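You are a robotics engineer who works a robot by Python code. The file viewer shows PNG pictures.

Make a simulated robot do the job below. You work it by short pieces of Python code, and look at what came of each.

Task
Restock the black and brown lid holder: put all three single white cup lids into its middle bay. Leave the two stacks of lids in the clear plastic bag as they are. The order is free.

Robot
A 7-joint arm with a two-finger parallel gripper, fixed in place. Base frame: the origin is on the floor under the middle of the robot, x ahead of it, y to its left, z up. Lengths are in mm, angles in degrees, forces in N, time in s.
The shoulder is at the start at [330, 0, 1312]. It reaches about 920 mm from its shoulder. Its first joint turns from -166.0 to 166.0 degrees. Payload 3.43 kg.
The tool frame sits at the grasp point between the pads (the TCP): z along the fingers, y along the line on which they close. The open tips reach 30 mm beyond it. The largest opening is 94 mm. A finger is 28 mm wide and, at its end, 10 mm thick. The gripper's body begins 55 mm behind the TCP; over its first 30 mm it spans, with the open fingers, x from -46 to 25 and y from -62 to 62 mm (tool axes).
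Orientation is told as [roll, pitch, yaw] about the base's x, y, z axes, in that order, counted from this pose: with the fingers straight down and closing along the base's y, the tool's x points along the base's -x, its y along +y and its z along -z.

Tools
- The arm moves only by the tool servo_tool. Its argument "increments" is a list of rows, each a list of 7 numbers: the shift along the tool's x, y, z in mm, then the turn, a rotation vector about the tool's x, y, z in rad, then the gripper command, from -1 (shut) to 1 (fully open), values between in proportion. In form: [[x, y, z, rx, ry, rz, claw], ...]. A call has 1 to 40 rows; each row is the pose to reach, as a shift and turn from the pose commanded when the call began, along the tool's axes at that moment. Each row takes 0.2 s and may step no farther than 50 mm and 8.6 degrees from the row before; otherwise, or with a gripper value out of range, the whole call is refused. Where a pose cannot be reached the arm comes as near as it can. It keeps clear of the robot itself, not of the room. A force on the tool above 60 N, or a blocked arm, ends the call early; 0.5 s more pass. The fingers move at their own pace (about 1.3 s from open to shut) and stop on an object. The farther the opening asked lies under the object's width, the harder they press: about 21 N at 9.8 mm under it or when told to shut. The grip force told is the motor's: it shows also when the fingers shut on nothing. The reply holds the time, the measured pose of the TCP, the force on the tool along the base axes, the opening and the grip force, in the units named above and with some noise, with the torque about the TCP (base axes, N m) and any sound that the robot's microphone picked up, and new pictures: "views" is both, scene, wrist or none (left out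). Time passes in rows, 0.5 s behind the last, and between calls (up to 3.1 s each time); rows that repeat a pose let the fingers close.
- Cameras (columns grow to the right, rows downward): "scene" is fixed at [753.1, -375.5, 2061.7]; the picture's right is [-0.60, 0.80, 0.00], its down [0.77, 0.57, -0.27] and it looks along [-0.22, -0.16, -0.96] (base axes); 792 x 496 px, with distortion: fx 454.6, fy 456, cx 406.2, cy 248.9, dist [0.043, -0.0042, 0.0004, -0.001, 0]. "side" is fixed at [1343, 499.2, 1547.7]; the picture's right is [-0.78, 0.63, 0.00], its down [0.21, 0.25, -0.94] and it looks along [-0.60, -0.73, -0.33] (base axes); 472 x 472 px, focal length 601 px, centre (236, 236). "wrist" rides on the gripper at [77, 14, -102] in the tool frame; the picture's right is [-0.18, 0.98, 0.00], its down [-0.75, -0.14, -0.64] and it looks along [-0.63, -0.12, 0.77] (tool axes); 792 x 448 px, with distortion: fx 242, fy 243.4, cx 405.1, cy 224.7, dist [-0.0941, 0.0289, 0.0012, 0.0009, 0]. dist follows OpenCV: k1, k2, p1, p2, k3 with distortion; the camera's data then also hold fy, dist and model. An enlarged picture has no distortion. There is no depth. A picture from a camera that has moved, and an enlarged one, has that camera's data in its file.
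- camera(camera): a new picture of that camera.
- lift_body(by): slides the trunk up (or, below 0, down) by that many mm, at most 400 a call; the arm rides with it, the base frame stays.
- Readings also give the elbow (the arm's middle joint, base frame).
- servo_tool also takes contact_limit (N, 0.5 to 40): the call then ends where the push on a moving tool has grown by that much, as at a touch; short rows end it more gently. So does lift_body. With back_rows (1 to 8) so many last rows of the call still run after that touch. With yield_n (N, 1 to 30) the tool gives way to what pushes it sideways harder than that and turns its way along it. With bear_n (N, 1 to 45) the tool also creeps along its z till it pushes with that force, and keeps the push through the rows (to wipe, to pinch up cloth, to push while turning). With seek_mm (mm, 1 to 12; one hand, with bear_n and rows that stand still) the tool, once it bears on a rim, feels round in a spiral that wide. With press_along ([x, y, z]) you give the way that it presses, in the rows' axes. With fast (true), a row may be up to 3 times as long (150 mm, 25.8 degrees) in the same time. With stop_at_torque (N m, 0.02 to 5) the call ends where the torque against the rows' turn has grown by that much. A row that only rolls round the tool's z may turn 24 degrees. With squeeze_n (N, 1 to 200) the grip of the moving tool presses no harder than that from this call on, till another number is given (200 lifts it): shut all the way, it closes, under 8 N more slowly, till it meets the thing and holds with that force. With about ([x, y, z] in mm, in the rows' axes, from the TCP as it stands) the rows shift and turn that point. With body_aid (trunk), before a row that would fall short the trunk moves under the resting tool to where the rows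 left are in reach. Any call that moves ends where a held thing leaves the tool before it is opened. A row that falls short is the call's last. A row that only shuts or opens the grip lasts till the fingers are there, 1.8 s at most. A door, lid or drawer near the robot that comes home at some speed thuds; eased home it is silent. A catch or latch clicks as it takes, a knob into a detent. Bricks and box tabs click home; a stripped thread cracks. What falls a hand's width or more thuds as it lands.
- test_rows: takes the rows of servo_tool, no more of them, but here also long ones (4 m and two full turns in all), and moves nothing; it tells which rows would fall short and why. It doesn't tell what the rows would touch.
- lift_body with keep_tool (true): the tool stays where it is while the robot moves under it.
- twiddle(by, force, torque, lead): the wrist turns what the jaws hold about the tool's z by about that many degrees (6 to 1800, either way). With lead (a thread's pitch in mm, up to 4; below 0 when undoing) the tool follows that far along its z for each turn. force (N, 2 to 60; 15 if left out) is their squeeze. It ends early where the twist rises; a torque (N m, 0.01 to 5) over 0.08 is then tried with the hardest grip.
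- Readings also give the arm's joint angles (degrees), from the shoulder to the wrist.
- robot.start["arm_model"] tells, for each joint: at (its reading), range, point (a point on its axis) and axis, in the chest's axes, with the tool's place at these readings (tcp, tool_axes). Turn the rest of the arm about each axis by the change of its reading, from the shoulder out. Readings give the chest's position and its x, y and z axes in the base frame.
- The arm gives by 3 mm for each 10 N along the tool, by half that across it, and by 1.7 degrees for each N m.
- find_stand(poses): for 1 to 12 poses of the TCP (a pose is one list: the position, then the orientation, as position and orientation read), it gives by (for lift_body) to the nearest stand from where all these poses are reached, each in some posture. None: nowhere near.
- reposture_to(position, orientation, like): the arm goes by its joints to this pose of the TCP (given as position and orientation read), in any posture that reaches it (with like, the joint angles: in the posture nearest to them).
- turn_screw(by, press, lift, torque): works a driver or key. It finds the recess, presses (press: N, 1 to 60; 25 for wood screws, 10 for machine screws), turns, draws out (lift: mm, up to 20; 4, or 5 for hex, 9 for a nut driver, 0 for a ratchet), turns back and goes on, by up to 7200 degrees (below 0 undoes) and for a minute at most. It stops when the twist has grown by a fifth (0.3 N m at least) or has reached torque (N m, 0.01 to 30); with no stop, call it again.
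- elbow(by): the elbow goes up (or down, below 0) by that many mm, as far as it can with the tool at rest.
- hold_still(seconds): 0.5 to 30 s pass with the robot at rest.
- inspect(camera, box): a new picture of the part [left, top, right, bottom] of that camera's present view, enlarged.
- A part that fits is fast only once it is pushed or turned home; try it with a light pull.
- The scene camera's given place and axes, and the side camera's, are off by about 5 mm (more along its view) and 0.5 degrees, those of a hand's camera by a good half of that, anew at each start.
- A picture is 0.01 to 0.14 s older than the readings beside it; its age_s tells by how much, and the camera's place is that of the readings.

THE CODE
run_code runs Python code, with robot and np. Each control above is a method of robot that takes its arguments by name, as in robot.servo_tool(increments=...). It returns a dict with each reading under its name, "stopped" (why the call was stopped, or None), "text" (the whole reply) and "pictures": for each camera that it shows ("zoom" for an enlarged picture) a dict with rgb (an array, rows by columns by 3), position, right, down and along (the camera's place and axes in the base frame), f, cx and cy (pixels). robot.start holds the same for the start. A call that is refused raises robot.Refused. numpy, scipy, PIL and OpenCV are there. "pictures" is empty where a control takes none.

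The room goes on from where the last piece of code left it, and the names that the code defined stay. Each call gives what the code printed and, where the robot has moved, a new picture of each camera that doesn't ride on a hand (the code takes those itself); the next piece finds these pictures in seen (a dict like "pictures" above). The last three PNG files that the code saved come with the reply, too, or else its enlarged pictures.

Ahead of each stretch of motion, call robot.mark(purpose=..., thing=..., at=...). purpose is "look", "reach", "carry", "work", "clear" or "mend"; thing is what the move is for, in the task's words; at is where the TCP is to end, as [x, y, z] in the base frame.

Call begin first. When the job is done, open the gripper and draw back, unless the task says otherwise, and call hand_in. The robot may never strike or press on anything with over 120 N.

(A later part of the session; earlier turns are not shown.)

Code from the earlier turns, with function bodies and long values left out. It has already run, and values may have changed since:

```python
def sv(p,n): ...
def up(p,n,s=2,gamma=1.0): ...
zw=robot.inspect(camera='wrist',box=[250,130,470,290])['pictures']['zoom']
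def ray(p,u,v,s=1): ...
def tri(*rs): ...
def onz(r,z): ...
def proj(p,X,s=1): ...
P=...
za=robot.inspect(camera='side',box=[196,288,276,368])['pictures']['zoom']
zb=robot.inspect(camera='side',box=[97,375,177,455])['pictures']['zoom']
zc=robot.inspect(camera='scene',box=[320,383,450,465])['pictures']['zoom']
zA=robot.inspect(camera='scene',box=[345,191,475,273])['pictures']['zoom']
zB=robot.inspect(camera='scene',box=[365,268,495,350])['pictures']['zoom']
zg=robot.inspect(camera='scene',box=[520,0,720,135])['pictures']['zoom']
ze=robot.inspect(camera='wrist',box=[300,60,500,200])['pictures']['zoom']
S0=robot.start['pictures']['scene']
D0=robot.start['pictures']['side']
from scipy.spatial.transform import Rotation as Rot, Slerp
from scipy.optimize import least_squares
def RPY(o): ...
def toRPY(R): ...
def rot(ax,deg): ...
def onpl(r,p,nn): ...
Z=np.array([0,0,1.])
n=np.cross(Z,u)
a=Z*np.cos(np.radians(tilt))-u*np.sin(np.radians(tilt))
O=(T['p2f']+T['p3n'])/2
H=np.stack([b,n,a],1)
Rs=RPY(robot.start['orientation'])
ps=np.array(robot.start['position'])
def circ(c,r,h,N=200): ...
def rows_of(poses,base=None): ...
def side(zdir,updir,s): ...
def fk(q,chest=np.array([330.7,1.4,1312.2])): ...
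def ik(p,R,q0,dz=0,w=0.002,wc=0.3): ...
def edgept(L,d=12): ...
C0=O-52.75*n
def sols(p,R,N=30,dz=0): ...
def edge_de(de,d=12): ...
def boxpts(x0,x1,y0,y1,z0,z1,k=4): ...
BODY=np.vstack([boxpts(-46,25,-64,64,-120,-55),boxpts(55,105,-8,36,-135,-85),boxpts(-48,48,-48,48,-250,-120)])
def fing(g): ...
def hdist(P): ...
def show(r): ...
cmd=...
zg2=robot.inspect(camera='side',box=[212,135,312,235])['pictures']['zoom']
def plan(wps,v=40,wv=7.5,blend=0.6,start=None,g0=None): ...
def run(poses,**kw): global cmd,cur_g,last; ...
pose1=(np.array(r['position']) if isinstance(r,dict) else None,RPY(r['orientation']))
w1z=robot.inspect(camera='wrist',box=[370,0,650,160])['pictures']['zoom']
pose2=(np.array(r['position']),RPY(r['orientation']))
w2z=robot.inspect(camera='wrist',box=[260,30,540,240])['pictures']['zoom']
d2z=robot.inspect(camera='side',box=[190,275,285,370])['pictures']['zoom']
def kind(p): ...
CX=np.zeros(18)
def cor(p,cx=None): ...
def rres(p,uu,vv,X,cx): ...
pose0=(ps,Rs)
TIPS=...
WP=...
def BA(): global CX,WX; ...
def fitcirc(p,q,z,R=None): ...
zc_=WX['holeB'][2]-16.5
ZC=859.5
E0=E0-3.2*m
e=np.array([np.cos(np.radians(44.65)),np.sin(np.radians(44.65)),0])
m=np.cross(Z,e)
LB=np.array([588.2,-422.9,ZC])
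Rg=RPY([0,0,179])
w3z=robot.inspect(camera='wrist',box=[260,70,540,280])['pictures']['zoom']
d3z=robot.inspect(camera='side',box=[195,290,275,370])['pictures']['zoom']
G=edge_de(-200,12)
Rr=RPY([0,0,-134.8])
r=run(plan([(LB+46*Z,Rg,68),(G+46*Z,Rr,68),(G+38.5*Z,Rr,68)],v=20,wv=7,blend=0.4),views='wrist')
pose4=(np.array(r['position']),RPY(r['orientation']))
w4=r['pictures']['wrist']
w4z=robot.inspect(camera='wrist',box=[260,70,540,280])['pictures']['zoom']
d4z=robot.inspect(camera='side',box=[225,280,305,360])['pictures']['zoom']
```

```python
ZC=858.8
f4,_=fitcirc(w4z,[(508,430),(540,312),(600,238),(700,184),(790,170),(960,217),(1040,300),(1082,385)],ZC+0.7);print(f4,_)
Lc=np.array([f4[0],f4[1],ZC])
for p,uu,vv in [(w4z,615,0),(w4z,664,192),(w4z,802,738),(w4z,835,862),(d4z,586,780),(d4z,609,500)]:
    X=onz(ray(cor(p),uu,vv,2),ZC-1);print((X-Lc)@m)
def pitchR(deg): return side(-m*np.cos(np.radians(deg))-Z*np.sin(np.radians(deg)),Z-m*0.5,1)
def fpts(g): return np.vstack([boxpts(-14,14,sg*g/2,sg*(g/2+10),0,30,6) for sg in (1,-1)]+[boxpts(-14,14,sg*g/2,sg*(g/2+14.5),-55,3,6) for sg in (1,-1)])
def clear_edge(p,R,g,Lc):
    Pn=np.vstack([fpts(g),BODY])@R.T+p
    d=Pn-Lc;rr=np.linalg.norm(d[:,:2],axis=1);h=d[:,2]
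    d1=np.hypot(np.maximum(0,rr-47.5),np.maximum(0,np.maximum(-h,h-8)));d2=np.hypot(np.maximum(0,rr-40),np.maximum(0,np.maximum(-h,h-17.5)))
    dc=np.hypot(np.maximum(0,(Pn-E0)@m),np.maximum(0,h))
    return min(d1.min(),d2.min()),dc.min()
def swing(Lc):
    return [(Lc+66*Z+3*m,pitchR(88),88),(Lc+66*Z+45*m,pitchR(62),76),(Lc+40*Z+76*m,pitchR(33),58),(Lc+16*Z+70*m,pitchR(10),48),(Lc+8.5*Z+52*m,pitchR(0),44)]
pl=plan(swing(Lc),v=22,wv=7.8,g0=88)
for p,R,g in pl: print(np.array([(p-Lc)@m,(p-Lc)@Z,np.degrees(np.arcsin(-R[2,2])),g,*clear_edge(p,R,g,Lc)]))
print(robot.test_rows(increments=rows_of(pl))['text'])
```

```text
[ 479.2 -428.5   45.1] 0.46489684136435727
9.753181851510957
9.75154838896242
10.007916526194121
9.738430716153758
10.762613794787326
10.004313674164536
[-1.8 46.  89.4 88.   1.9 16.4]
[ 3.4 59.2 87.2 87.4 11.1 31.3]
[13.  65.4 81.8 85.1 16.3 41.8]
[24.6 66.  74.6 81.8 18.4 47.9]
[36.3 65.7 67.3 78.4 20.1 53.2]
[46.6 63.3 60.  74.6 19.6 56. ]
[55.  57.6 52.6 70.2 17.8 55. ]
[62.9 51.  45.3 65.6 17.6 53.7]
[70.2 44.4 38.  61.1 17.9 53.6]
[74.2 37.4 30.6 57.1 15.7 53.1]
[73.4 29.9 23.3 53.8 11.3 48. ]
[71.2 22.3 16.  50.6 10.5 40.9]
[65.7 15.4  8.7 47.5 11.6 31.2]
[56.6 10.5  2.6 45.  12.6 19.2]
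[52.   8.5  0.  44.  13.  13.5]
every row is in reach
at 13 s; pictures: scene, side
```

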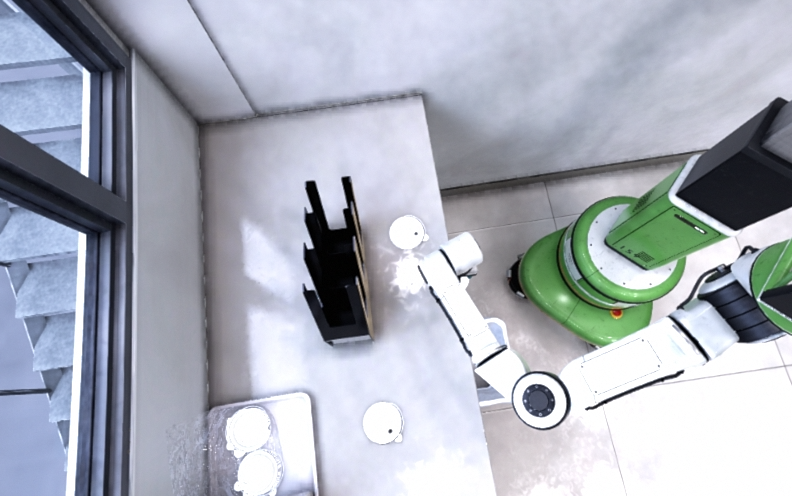

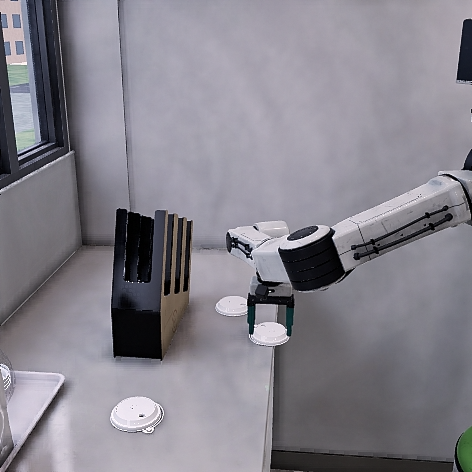

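```python
ring=[(566,520),(610,388),(700,324),(795,308),(900,333),(990,414),(1032,520),(800,722)]
for zz in (872,874,876): print(zz,fitcirc(w4z,ring,zz))
f4,_=fitcirc(w4z,ring,875.5);Lc=np.array([f4[0],f4[1],ZC]);print(Lc,(Lc-pose4[0])@e,(Lc-pose4[0])@m)
assert np.linalg.norm((Lc-pose4[0])[:2])<4
def swing(Lc):
    return [(Lc+70*Z+1*m,pitchR(89),88),(Lc+70*Z+48*m,pitchR(62),78),(Lc+42*Z+84*m,pitchR(33),60),(Lc+14*Z+77*m,pitchR(10),50),(Lc+8*Z+50*m,pitchR(0),46)]
robot.mark(purpose='clear',thing='single white cup lid',at=[float(x) for x in cmd[0]])
r=run([(cmd[0],cmd[1],88)])
robot.mark(purpose='reach',thing='single white cup lid',at=[float(x) for x in Lc+8*Z+50*m])
r=run(plan(swing(Lc),v=22,wv=7.5),views='wrist')
pose5=(np.array(r['position']),RPY(r['orientation']))
w5=r['pictures']['wrist'];up(w5,'z1.png',2)
w5z=robot.inspect(camera='wrist',box=[260,70,540,280])['pictures']['zoom']; up(w5z,'z2.png',2)
d5z=robot.inspect(camera='side',box=[235,295,315,375])['pictures']['zoom']; up(d5z,'z3.png',2)
```

```text
872 (array([ 475.4, -431.1,   35.8]), np.float64(1.1634144393498218))
874 (array([ 476.5, -430.4,   35.3]), np.float64(1.1448818530414897))
876 (array([ 477.6, -429.7,   34.7]), np.float64(1.1263492664915162))
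[ 477.3 -429.8  858.8] 0.9439026798728892 2.5167152849254935
t 13.7 stop None p [478.7, -432.4, 897.1] o [-0.1, 0.1, -134.9] F [-0.3, -0.1, 0.2] w 88.4 gf 0.1 q [20.4, 70.5, 102.3, 90.7, -70.0, -78.7, 19.6] el [643.6, -155.0, 1178.6] ch 1311.4
err [-0.5  1.1 -0.9] [ 0.1  0.  -0.1]
t 17.2 stop None p [442.9, -396.9, 867.3] o [90.2, 0.2, -135.5] F [0.5, 0.3, 0.6] w 46.7 gf 0.1 q [23.1, 49.0, 133.8, 109.1, 49.2, -111.6, -17.1] el [561.2, -130.1, 1047.6] ch 1311.8
err [ 0.7 -2.6  0.5] [-0.  -0.3 -0.2]
at 17 s; pictures: scene, side, z1.png, z2.png, z3.png
```

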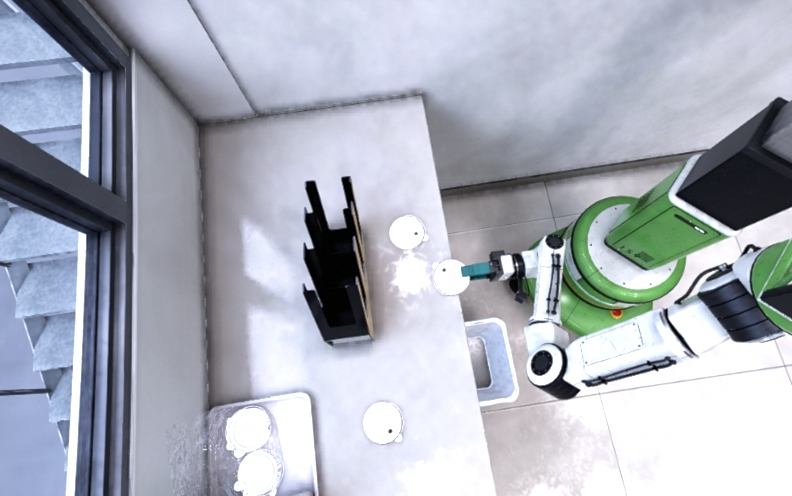

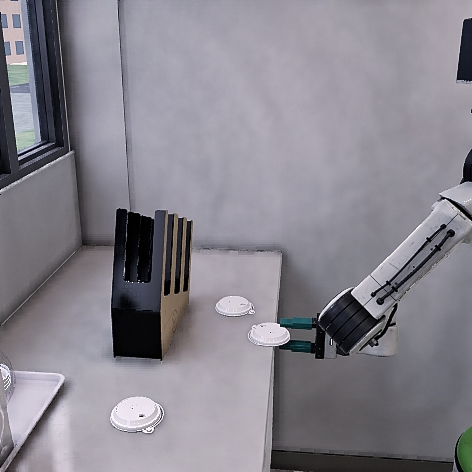

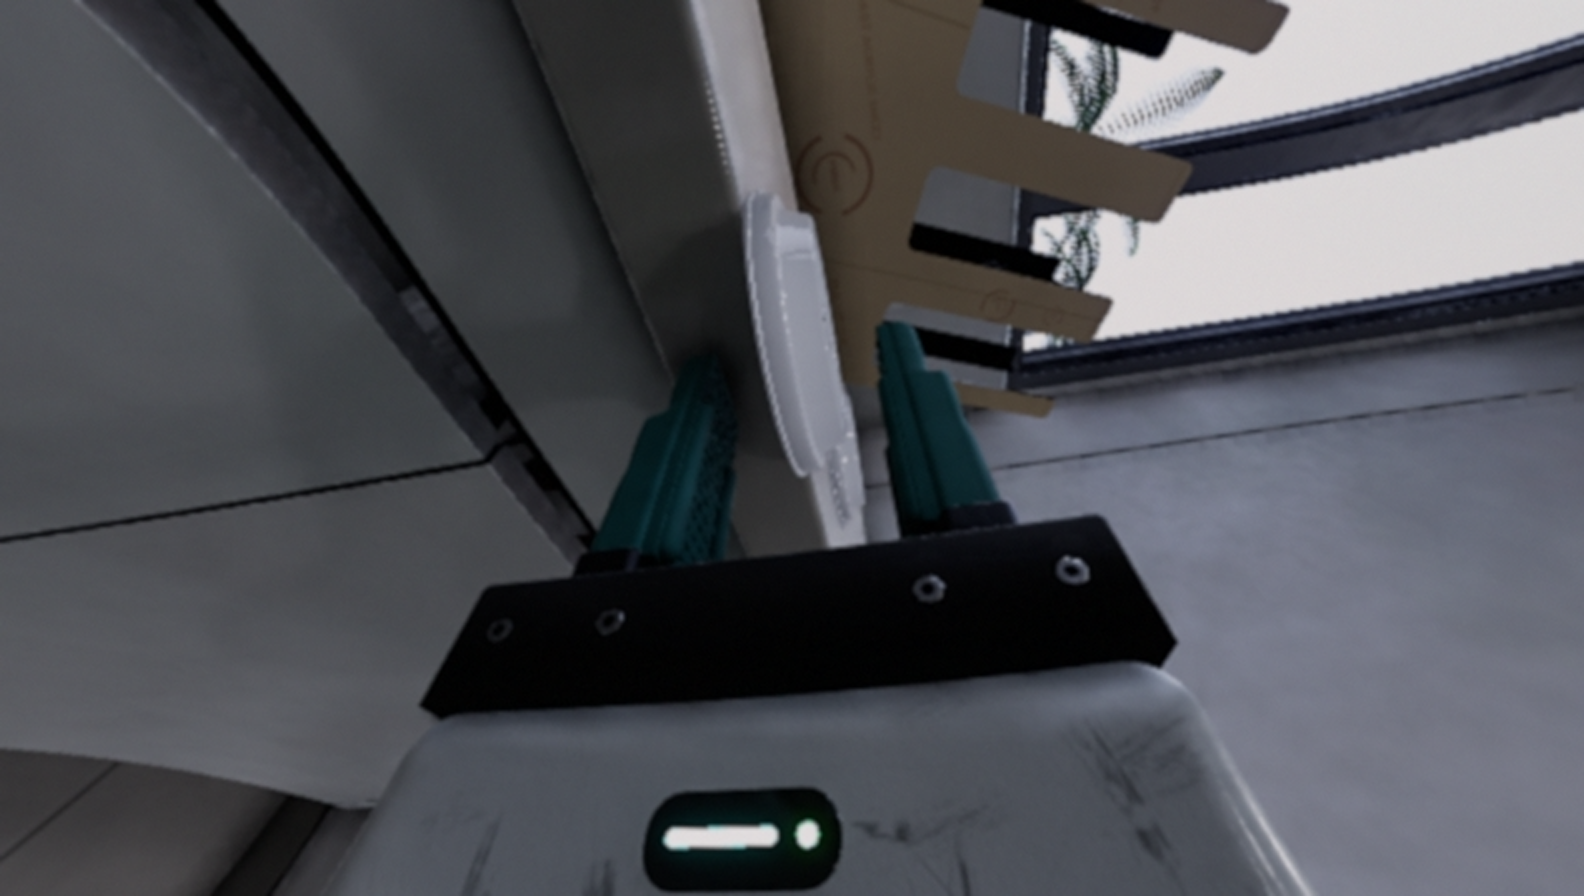

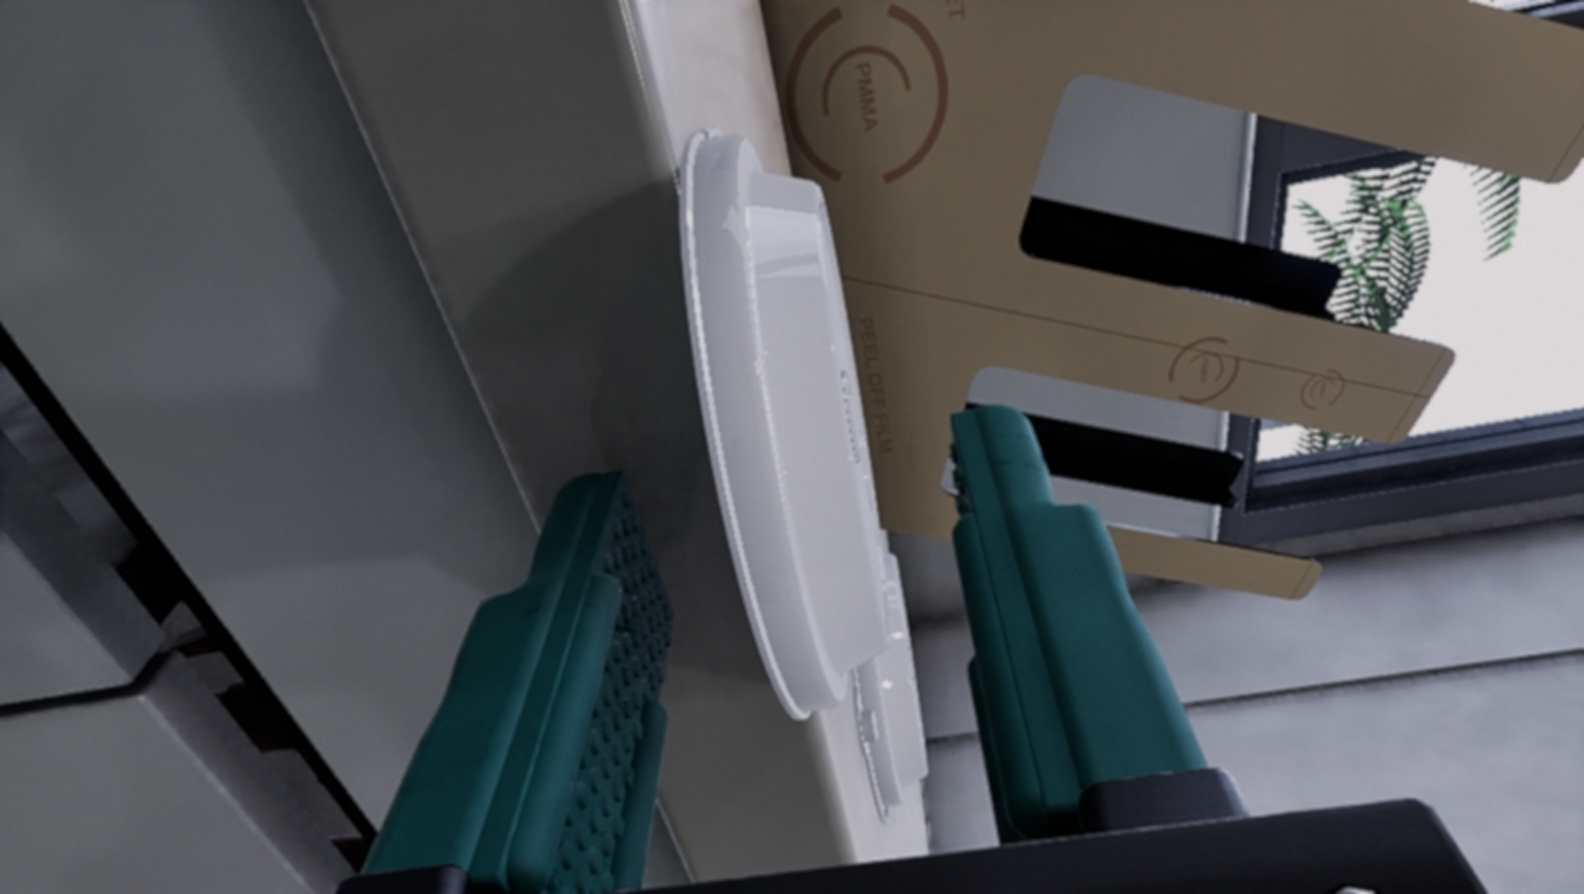

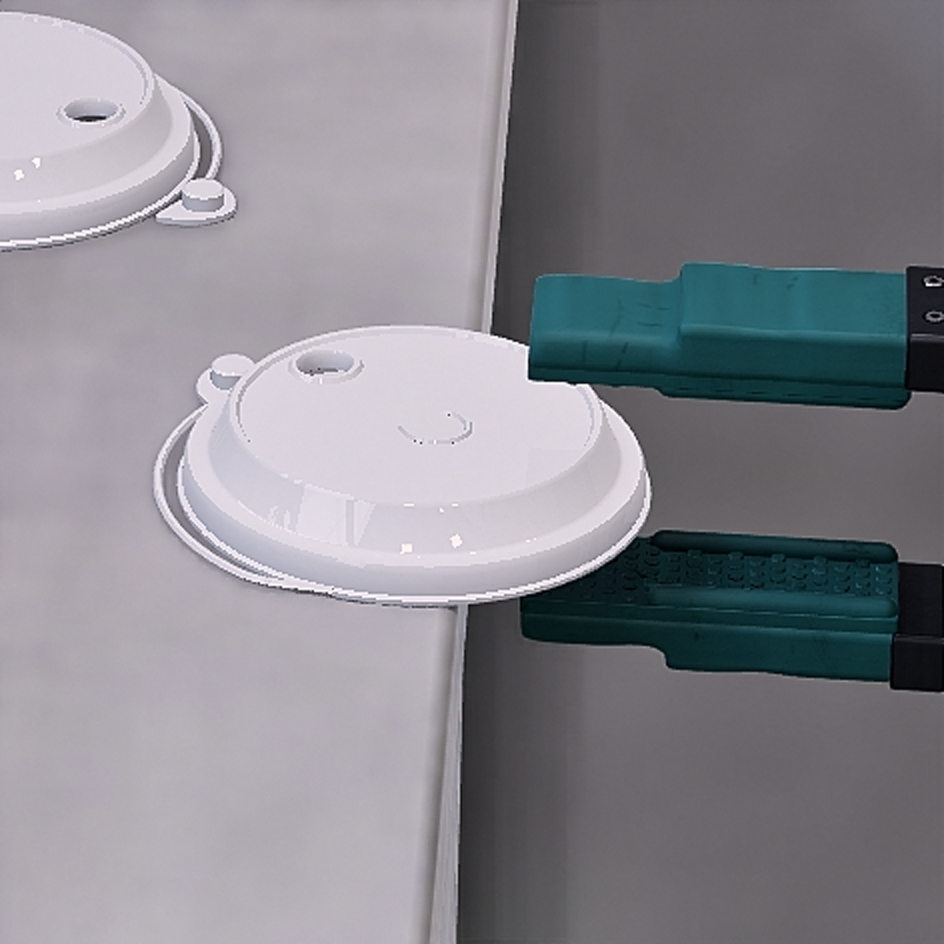

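```python
s5z=robot.inspect(camera='scene',box=[400,235,530,317])['pictures']['zoom']
w5h=robot.inspect(camera='wrist',box=[430,30,630,190])['pictures']['zoom']; up(w5h,'z1.png',2,0.7)
r=run([(cmd[0]-2*m,cmd[1],30),(cmd[0]-3*m,cmd[1],24),(cmd[0]-3*m,cmd[1],4)],squeeze_n=4)
pose6=(np.array(r['position']),RPY(r['orientation']))
s6z=robot.inspect(camera='scene',box=[400,235,530,317])['pictures']['zoom']; up(s6z,'z2.png',2,2)
w6z=robot.inspect(camera='wrist',box=[260,70,540,280])['pictures']['zoom']; up(w6z,'z3.png',2)
```

```text
t 19.5 stop None p [444.6, -397.0, 867.1] o [90.2, 0.1, -135.5] F [-0.5, -0.6, 2.4] w 18.0 gf 2.6 q [20.0, 47.3, 133.4, 109.3, 51.7, -108.9, -15.3] el [560.6, -112.3, 1043.2] ch 1311.8
err [ 0.3 -0.6  0.3] [-0.1 -0.2 -0.2]
at 20 s; pictures: scene, side, z1.png, z2.png, z3.png
```

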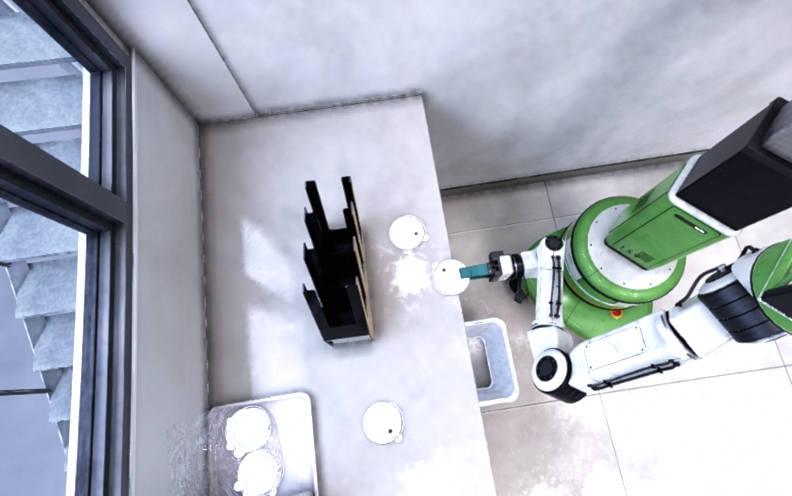

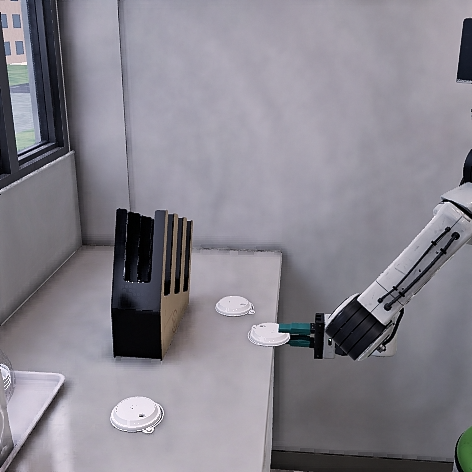

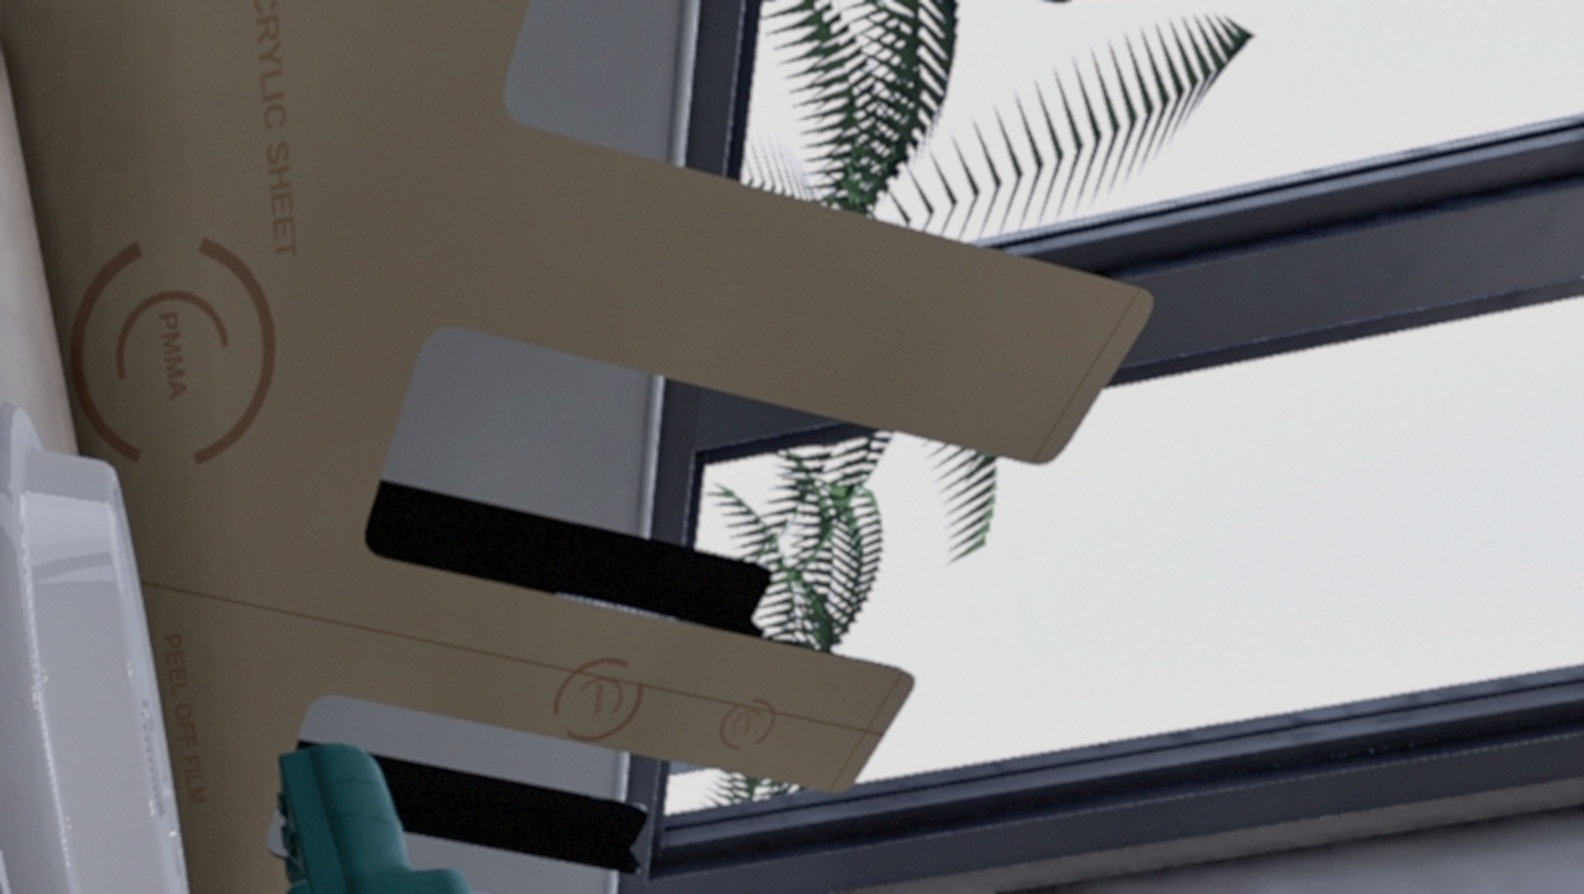

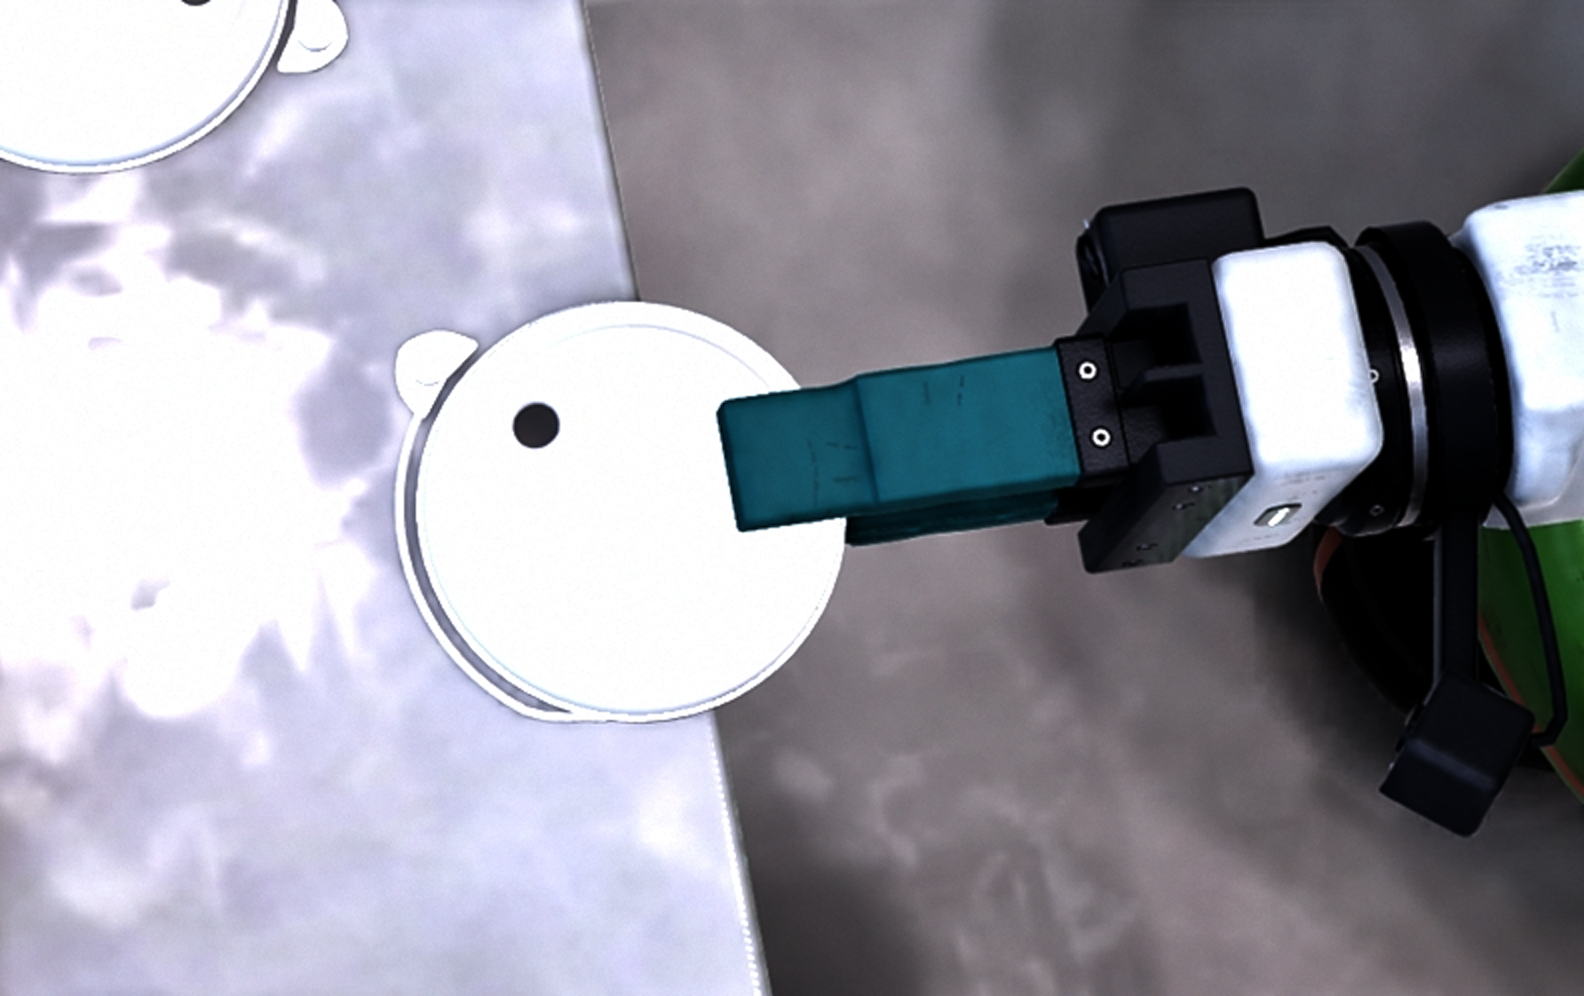

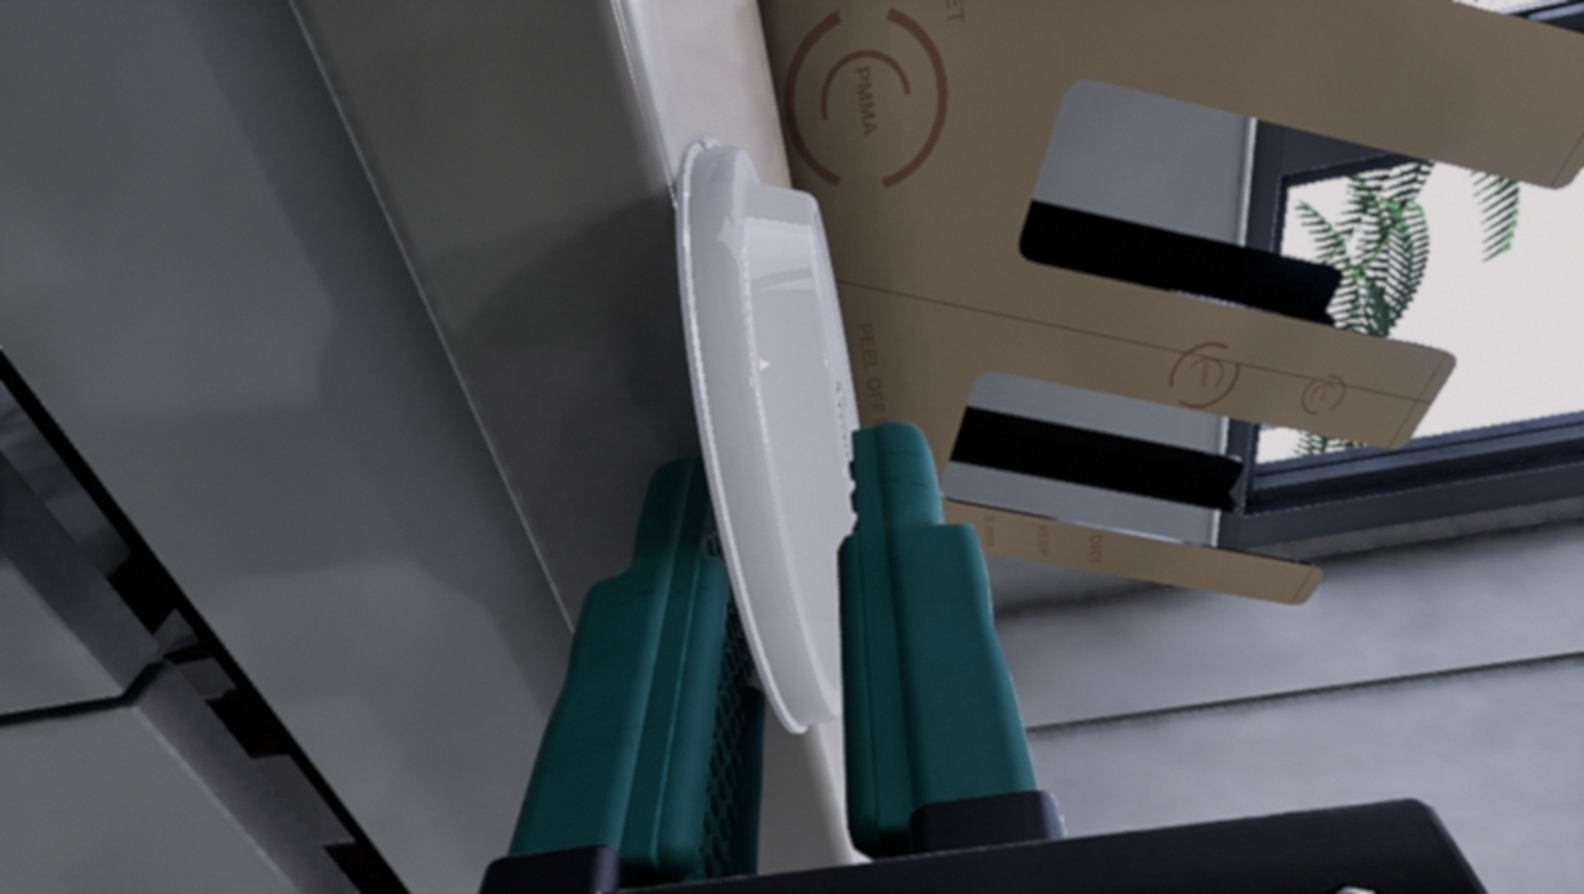

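```python
robot.mark(purpose='carry',thing='single white cup lid',at=[float(x) for x in C0+46*n-150*a])
p0=cmd[0].copy();Rp=cmd[1]
r=run([(p0+2*Z,Rp,4),(p0+7*Z,Rp,4),(p0+18*Z,Rp,4),(p0+32*Z-6*m,Rp,4),(p0+42*Z-14*m,Rp,4)])
pose7=(np.array(r['position']),RPY(r['orientation']))
s7z=robot.inspect(camera='scene',box=[400,230,530,312])['pictures']['zoom']; up(s7z,'z1.png',2,2)
w7z=robot.inspect(camera='wrist',box=[260,70,540,280])['pictures']['zoom']; up(w7z,'z2.png',2)
d7z=robot.inspect(camera='side',box=[230,278,310,358])['pictures']['zoom']; up(d7z,'z3.png',2)
```

```text
t 21.2 stop None p [454.1, -407.1, 911.4] o [90.0, 0.2, -135.2] F [-0.2, -0.1, -0.1] w 14.9 gf 0.1 q [7.7, 43.7, 130.1, 117.6, 57.5, -99.6, -3.2] el [566.5, -60.9, 1024.2] ch 1312.5
err [-0.  -0.7  2.6] [ 0.1 -0.1  0.1]
at 22 s; pictures: scene, side, z1.png, z2.png, z3.png
```

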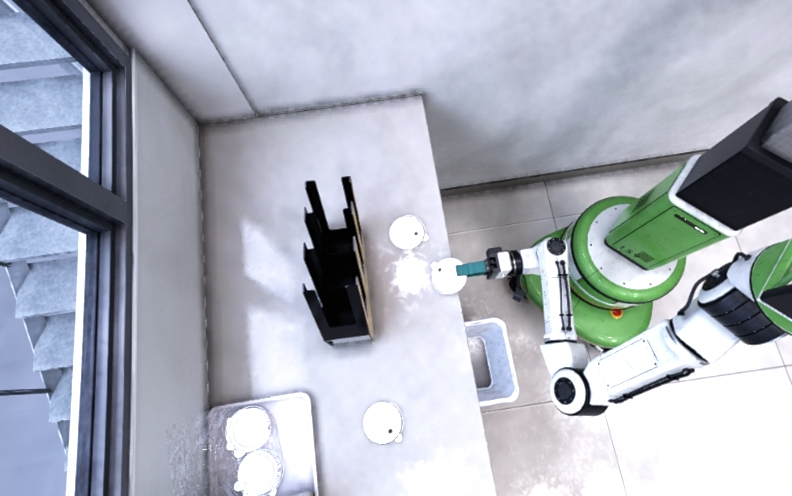

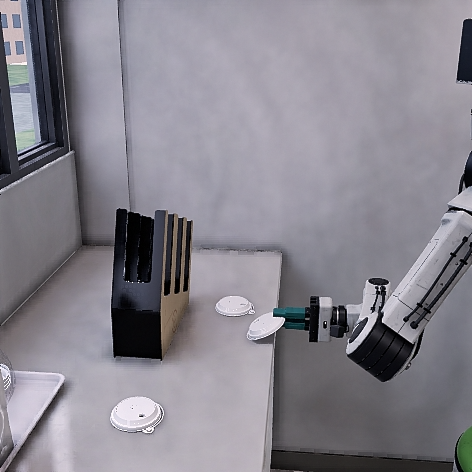

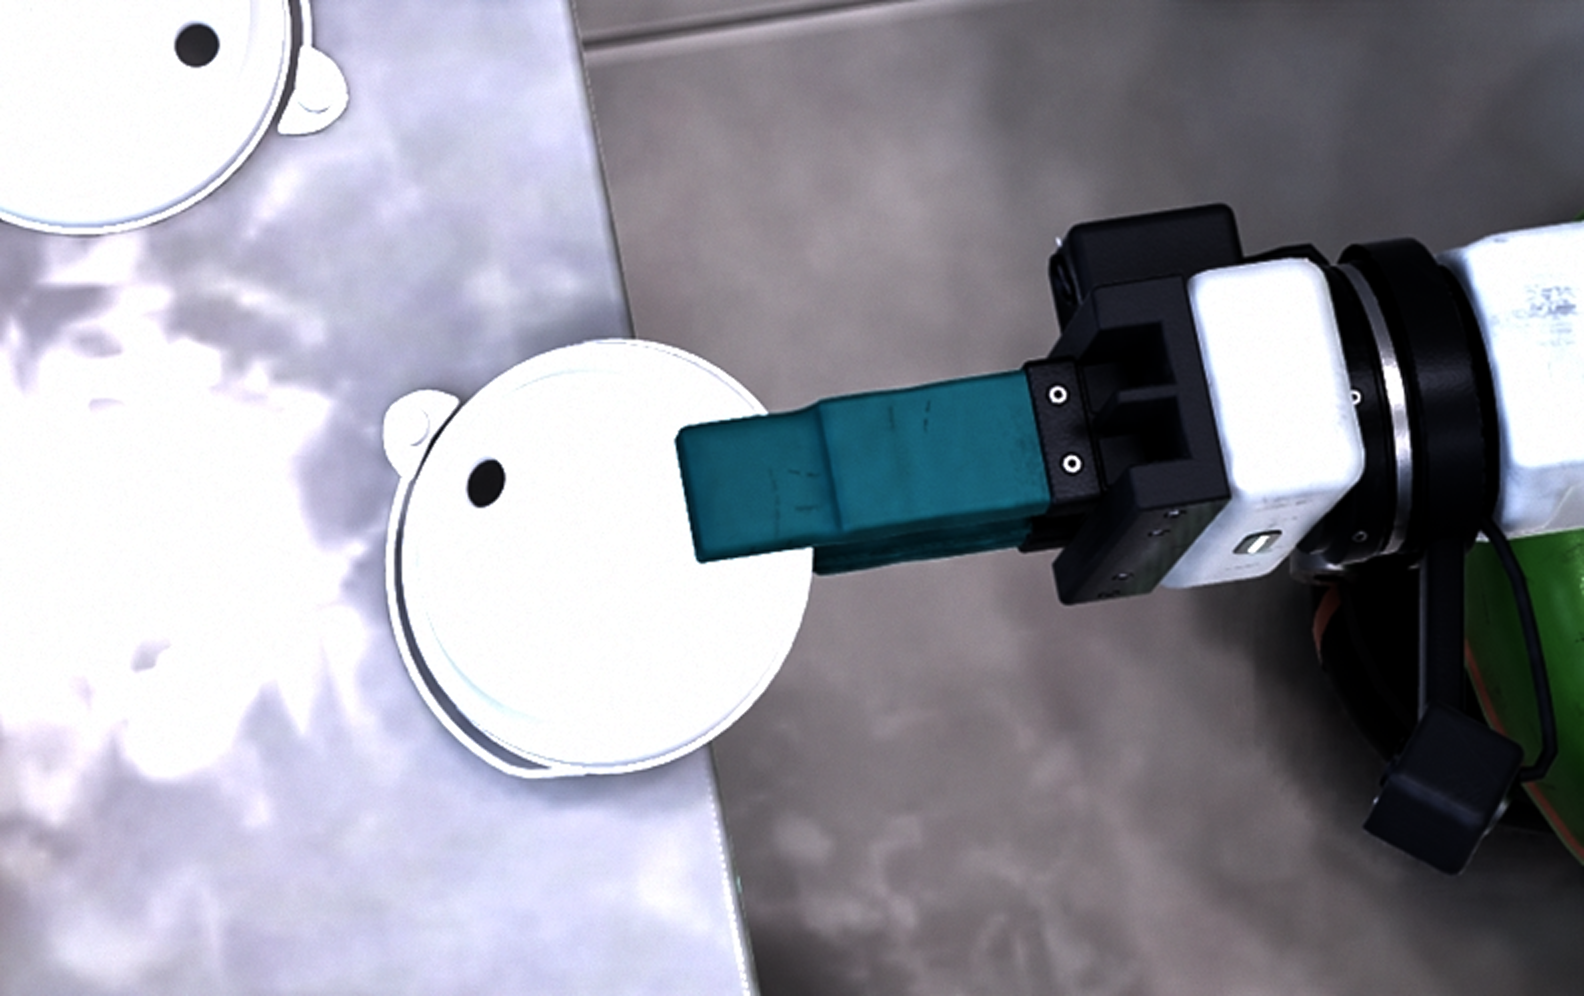

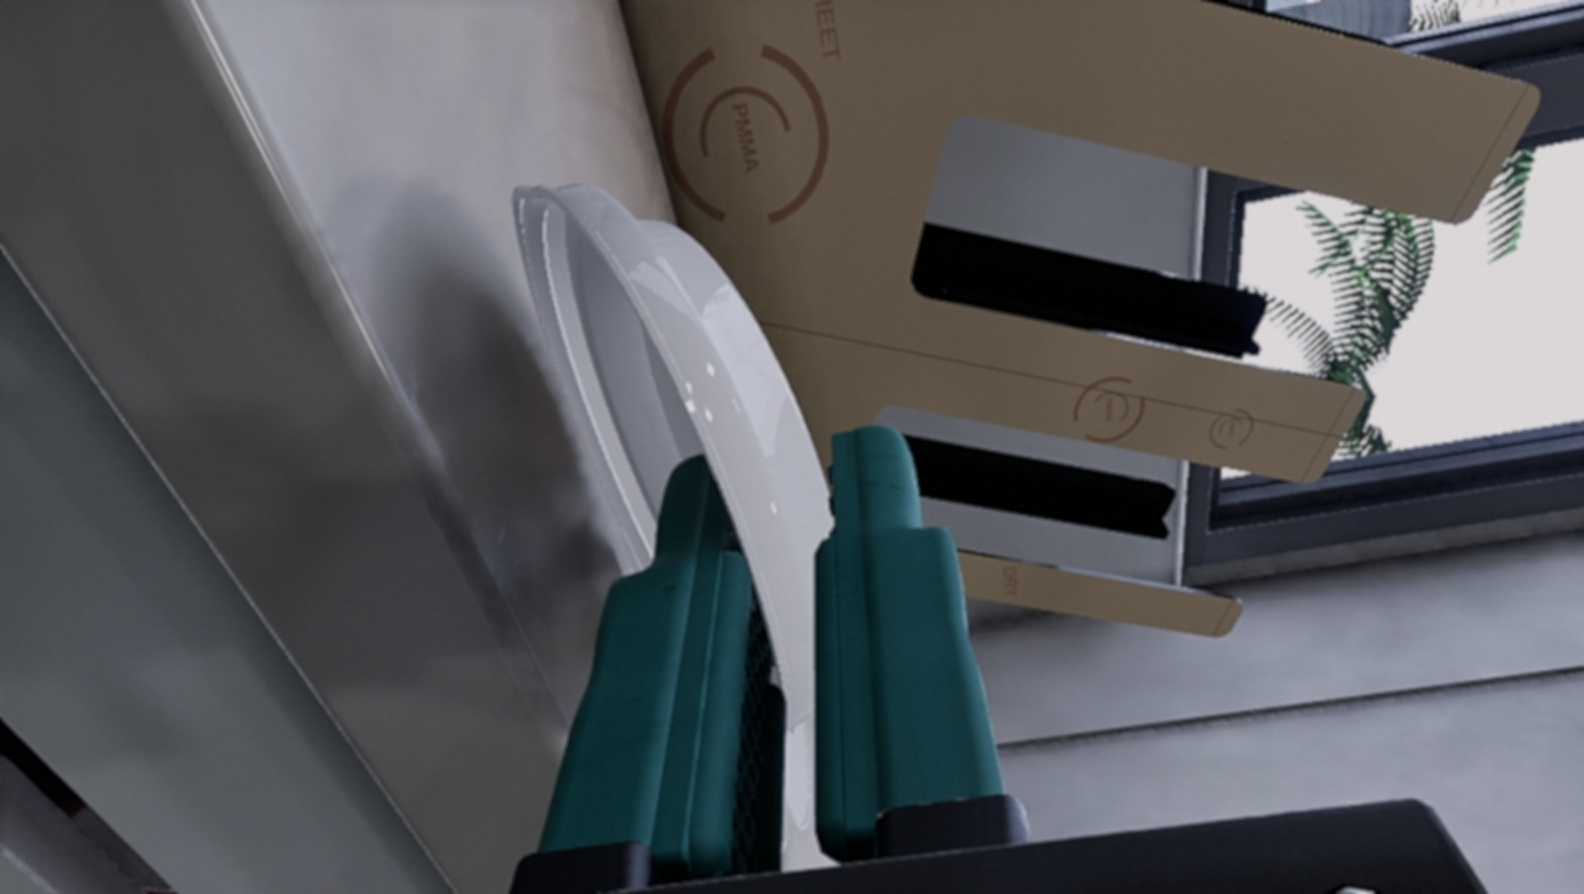

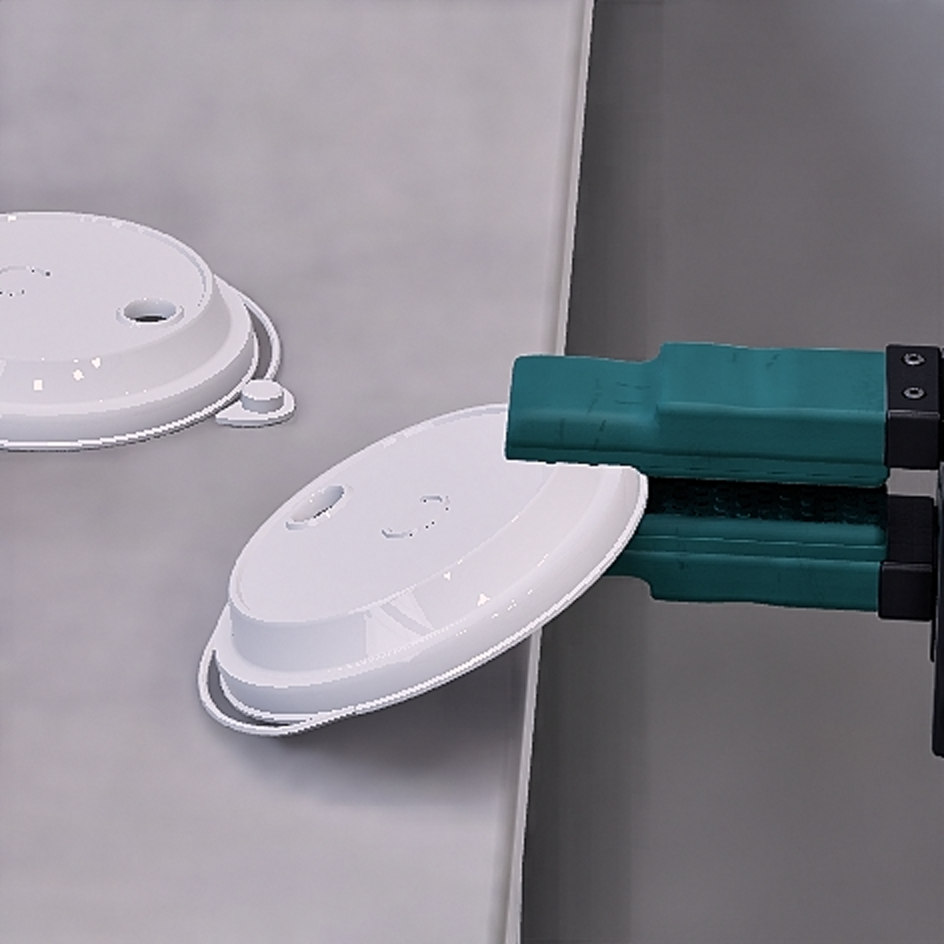

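```python
r=robot.hold_still(seconds=0.5);show(r)
pose8=(np.array(r['position']),RPY(r['orientation']));g8=r['width']
s8z=robot.inspect(camera='scene',box=[400,230,530,312])['pictures']['zoom']; up(s8z,'z1.png',2,2)
w8z=robot.inspect(camera='wrist',box=[260,70,540,280])['pictures']['zoom']; up(w8z,'z2.png',2)
d8z=robot.inspect(camera='side',box=[230,278,310,358])['pictures']['zoom']; up(d8z,'z3.png',2)
```

```text
t 22.6 stop None p [454.3, -407.1, 911.7] o [90.1, 0.2, -135.2] F [0.4, 0.4, 1.4] w 10.5 gf 4.5 q [7.7, 43.7, 130.2, 117.5, 57.6, -99.6, -3.3] el [566.5, -60.9, 1024.2] ch 1312.5
at 23 s; pictures: scene, side, z1.png, z2.png, z3.png
```

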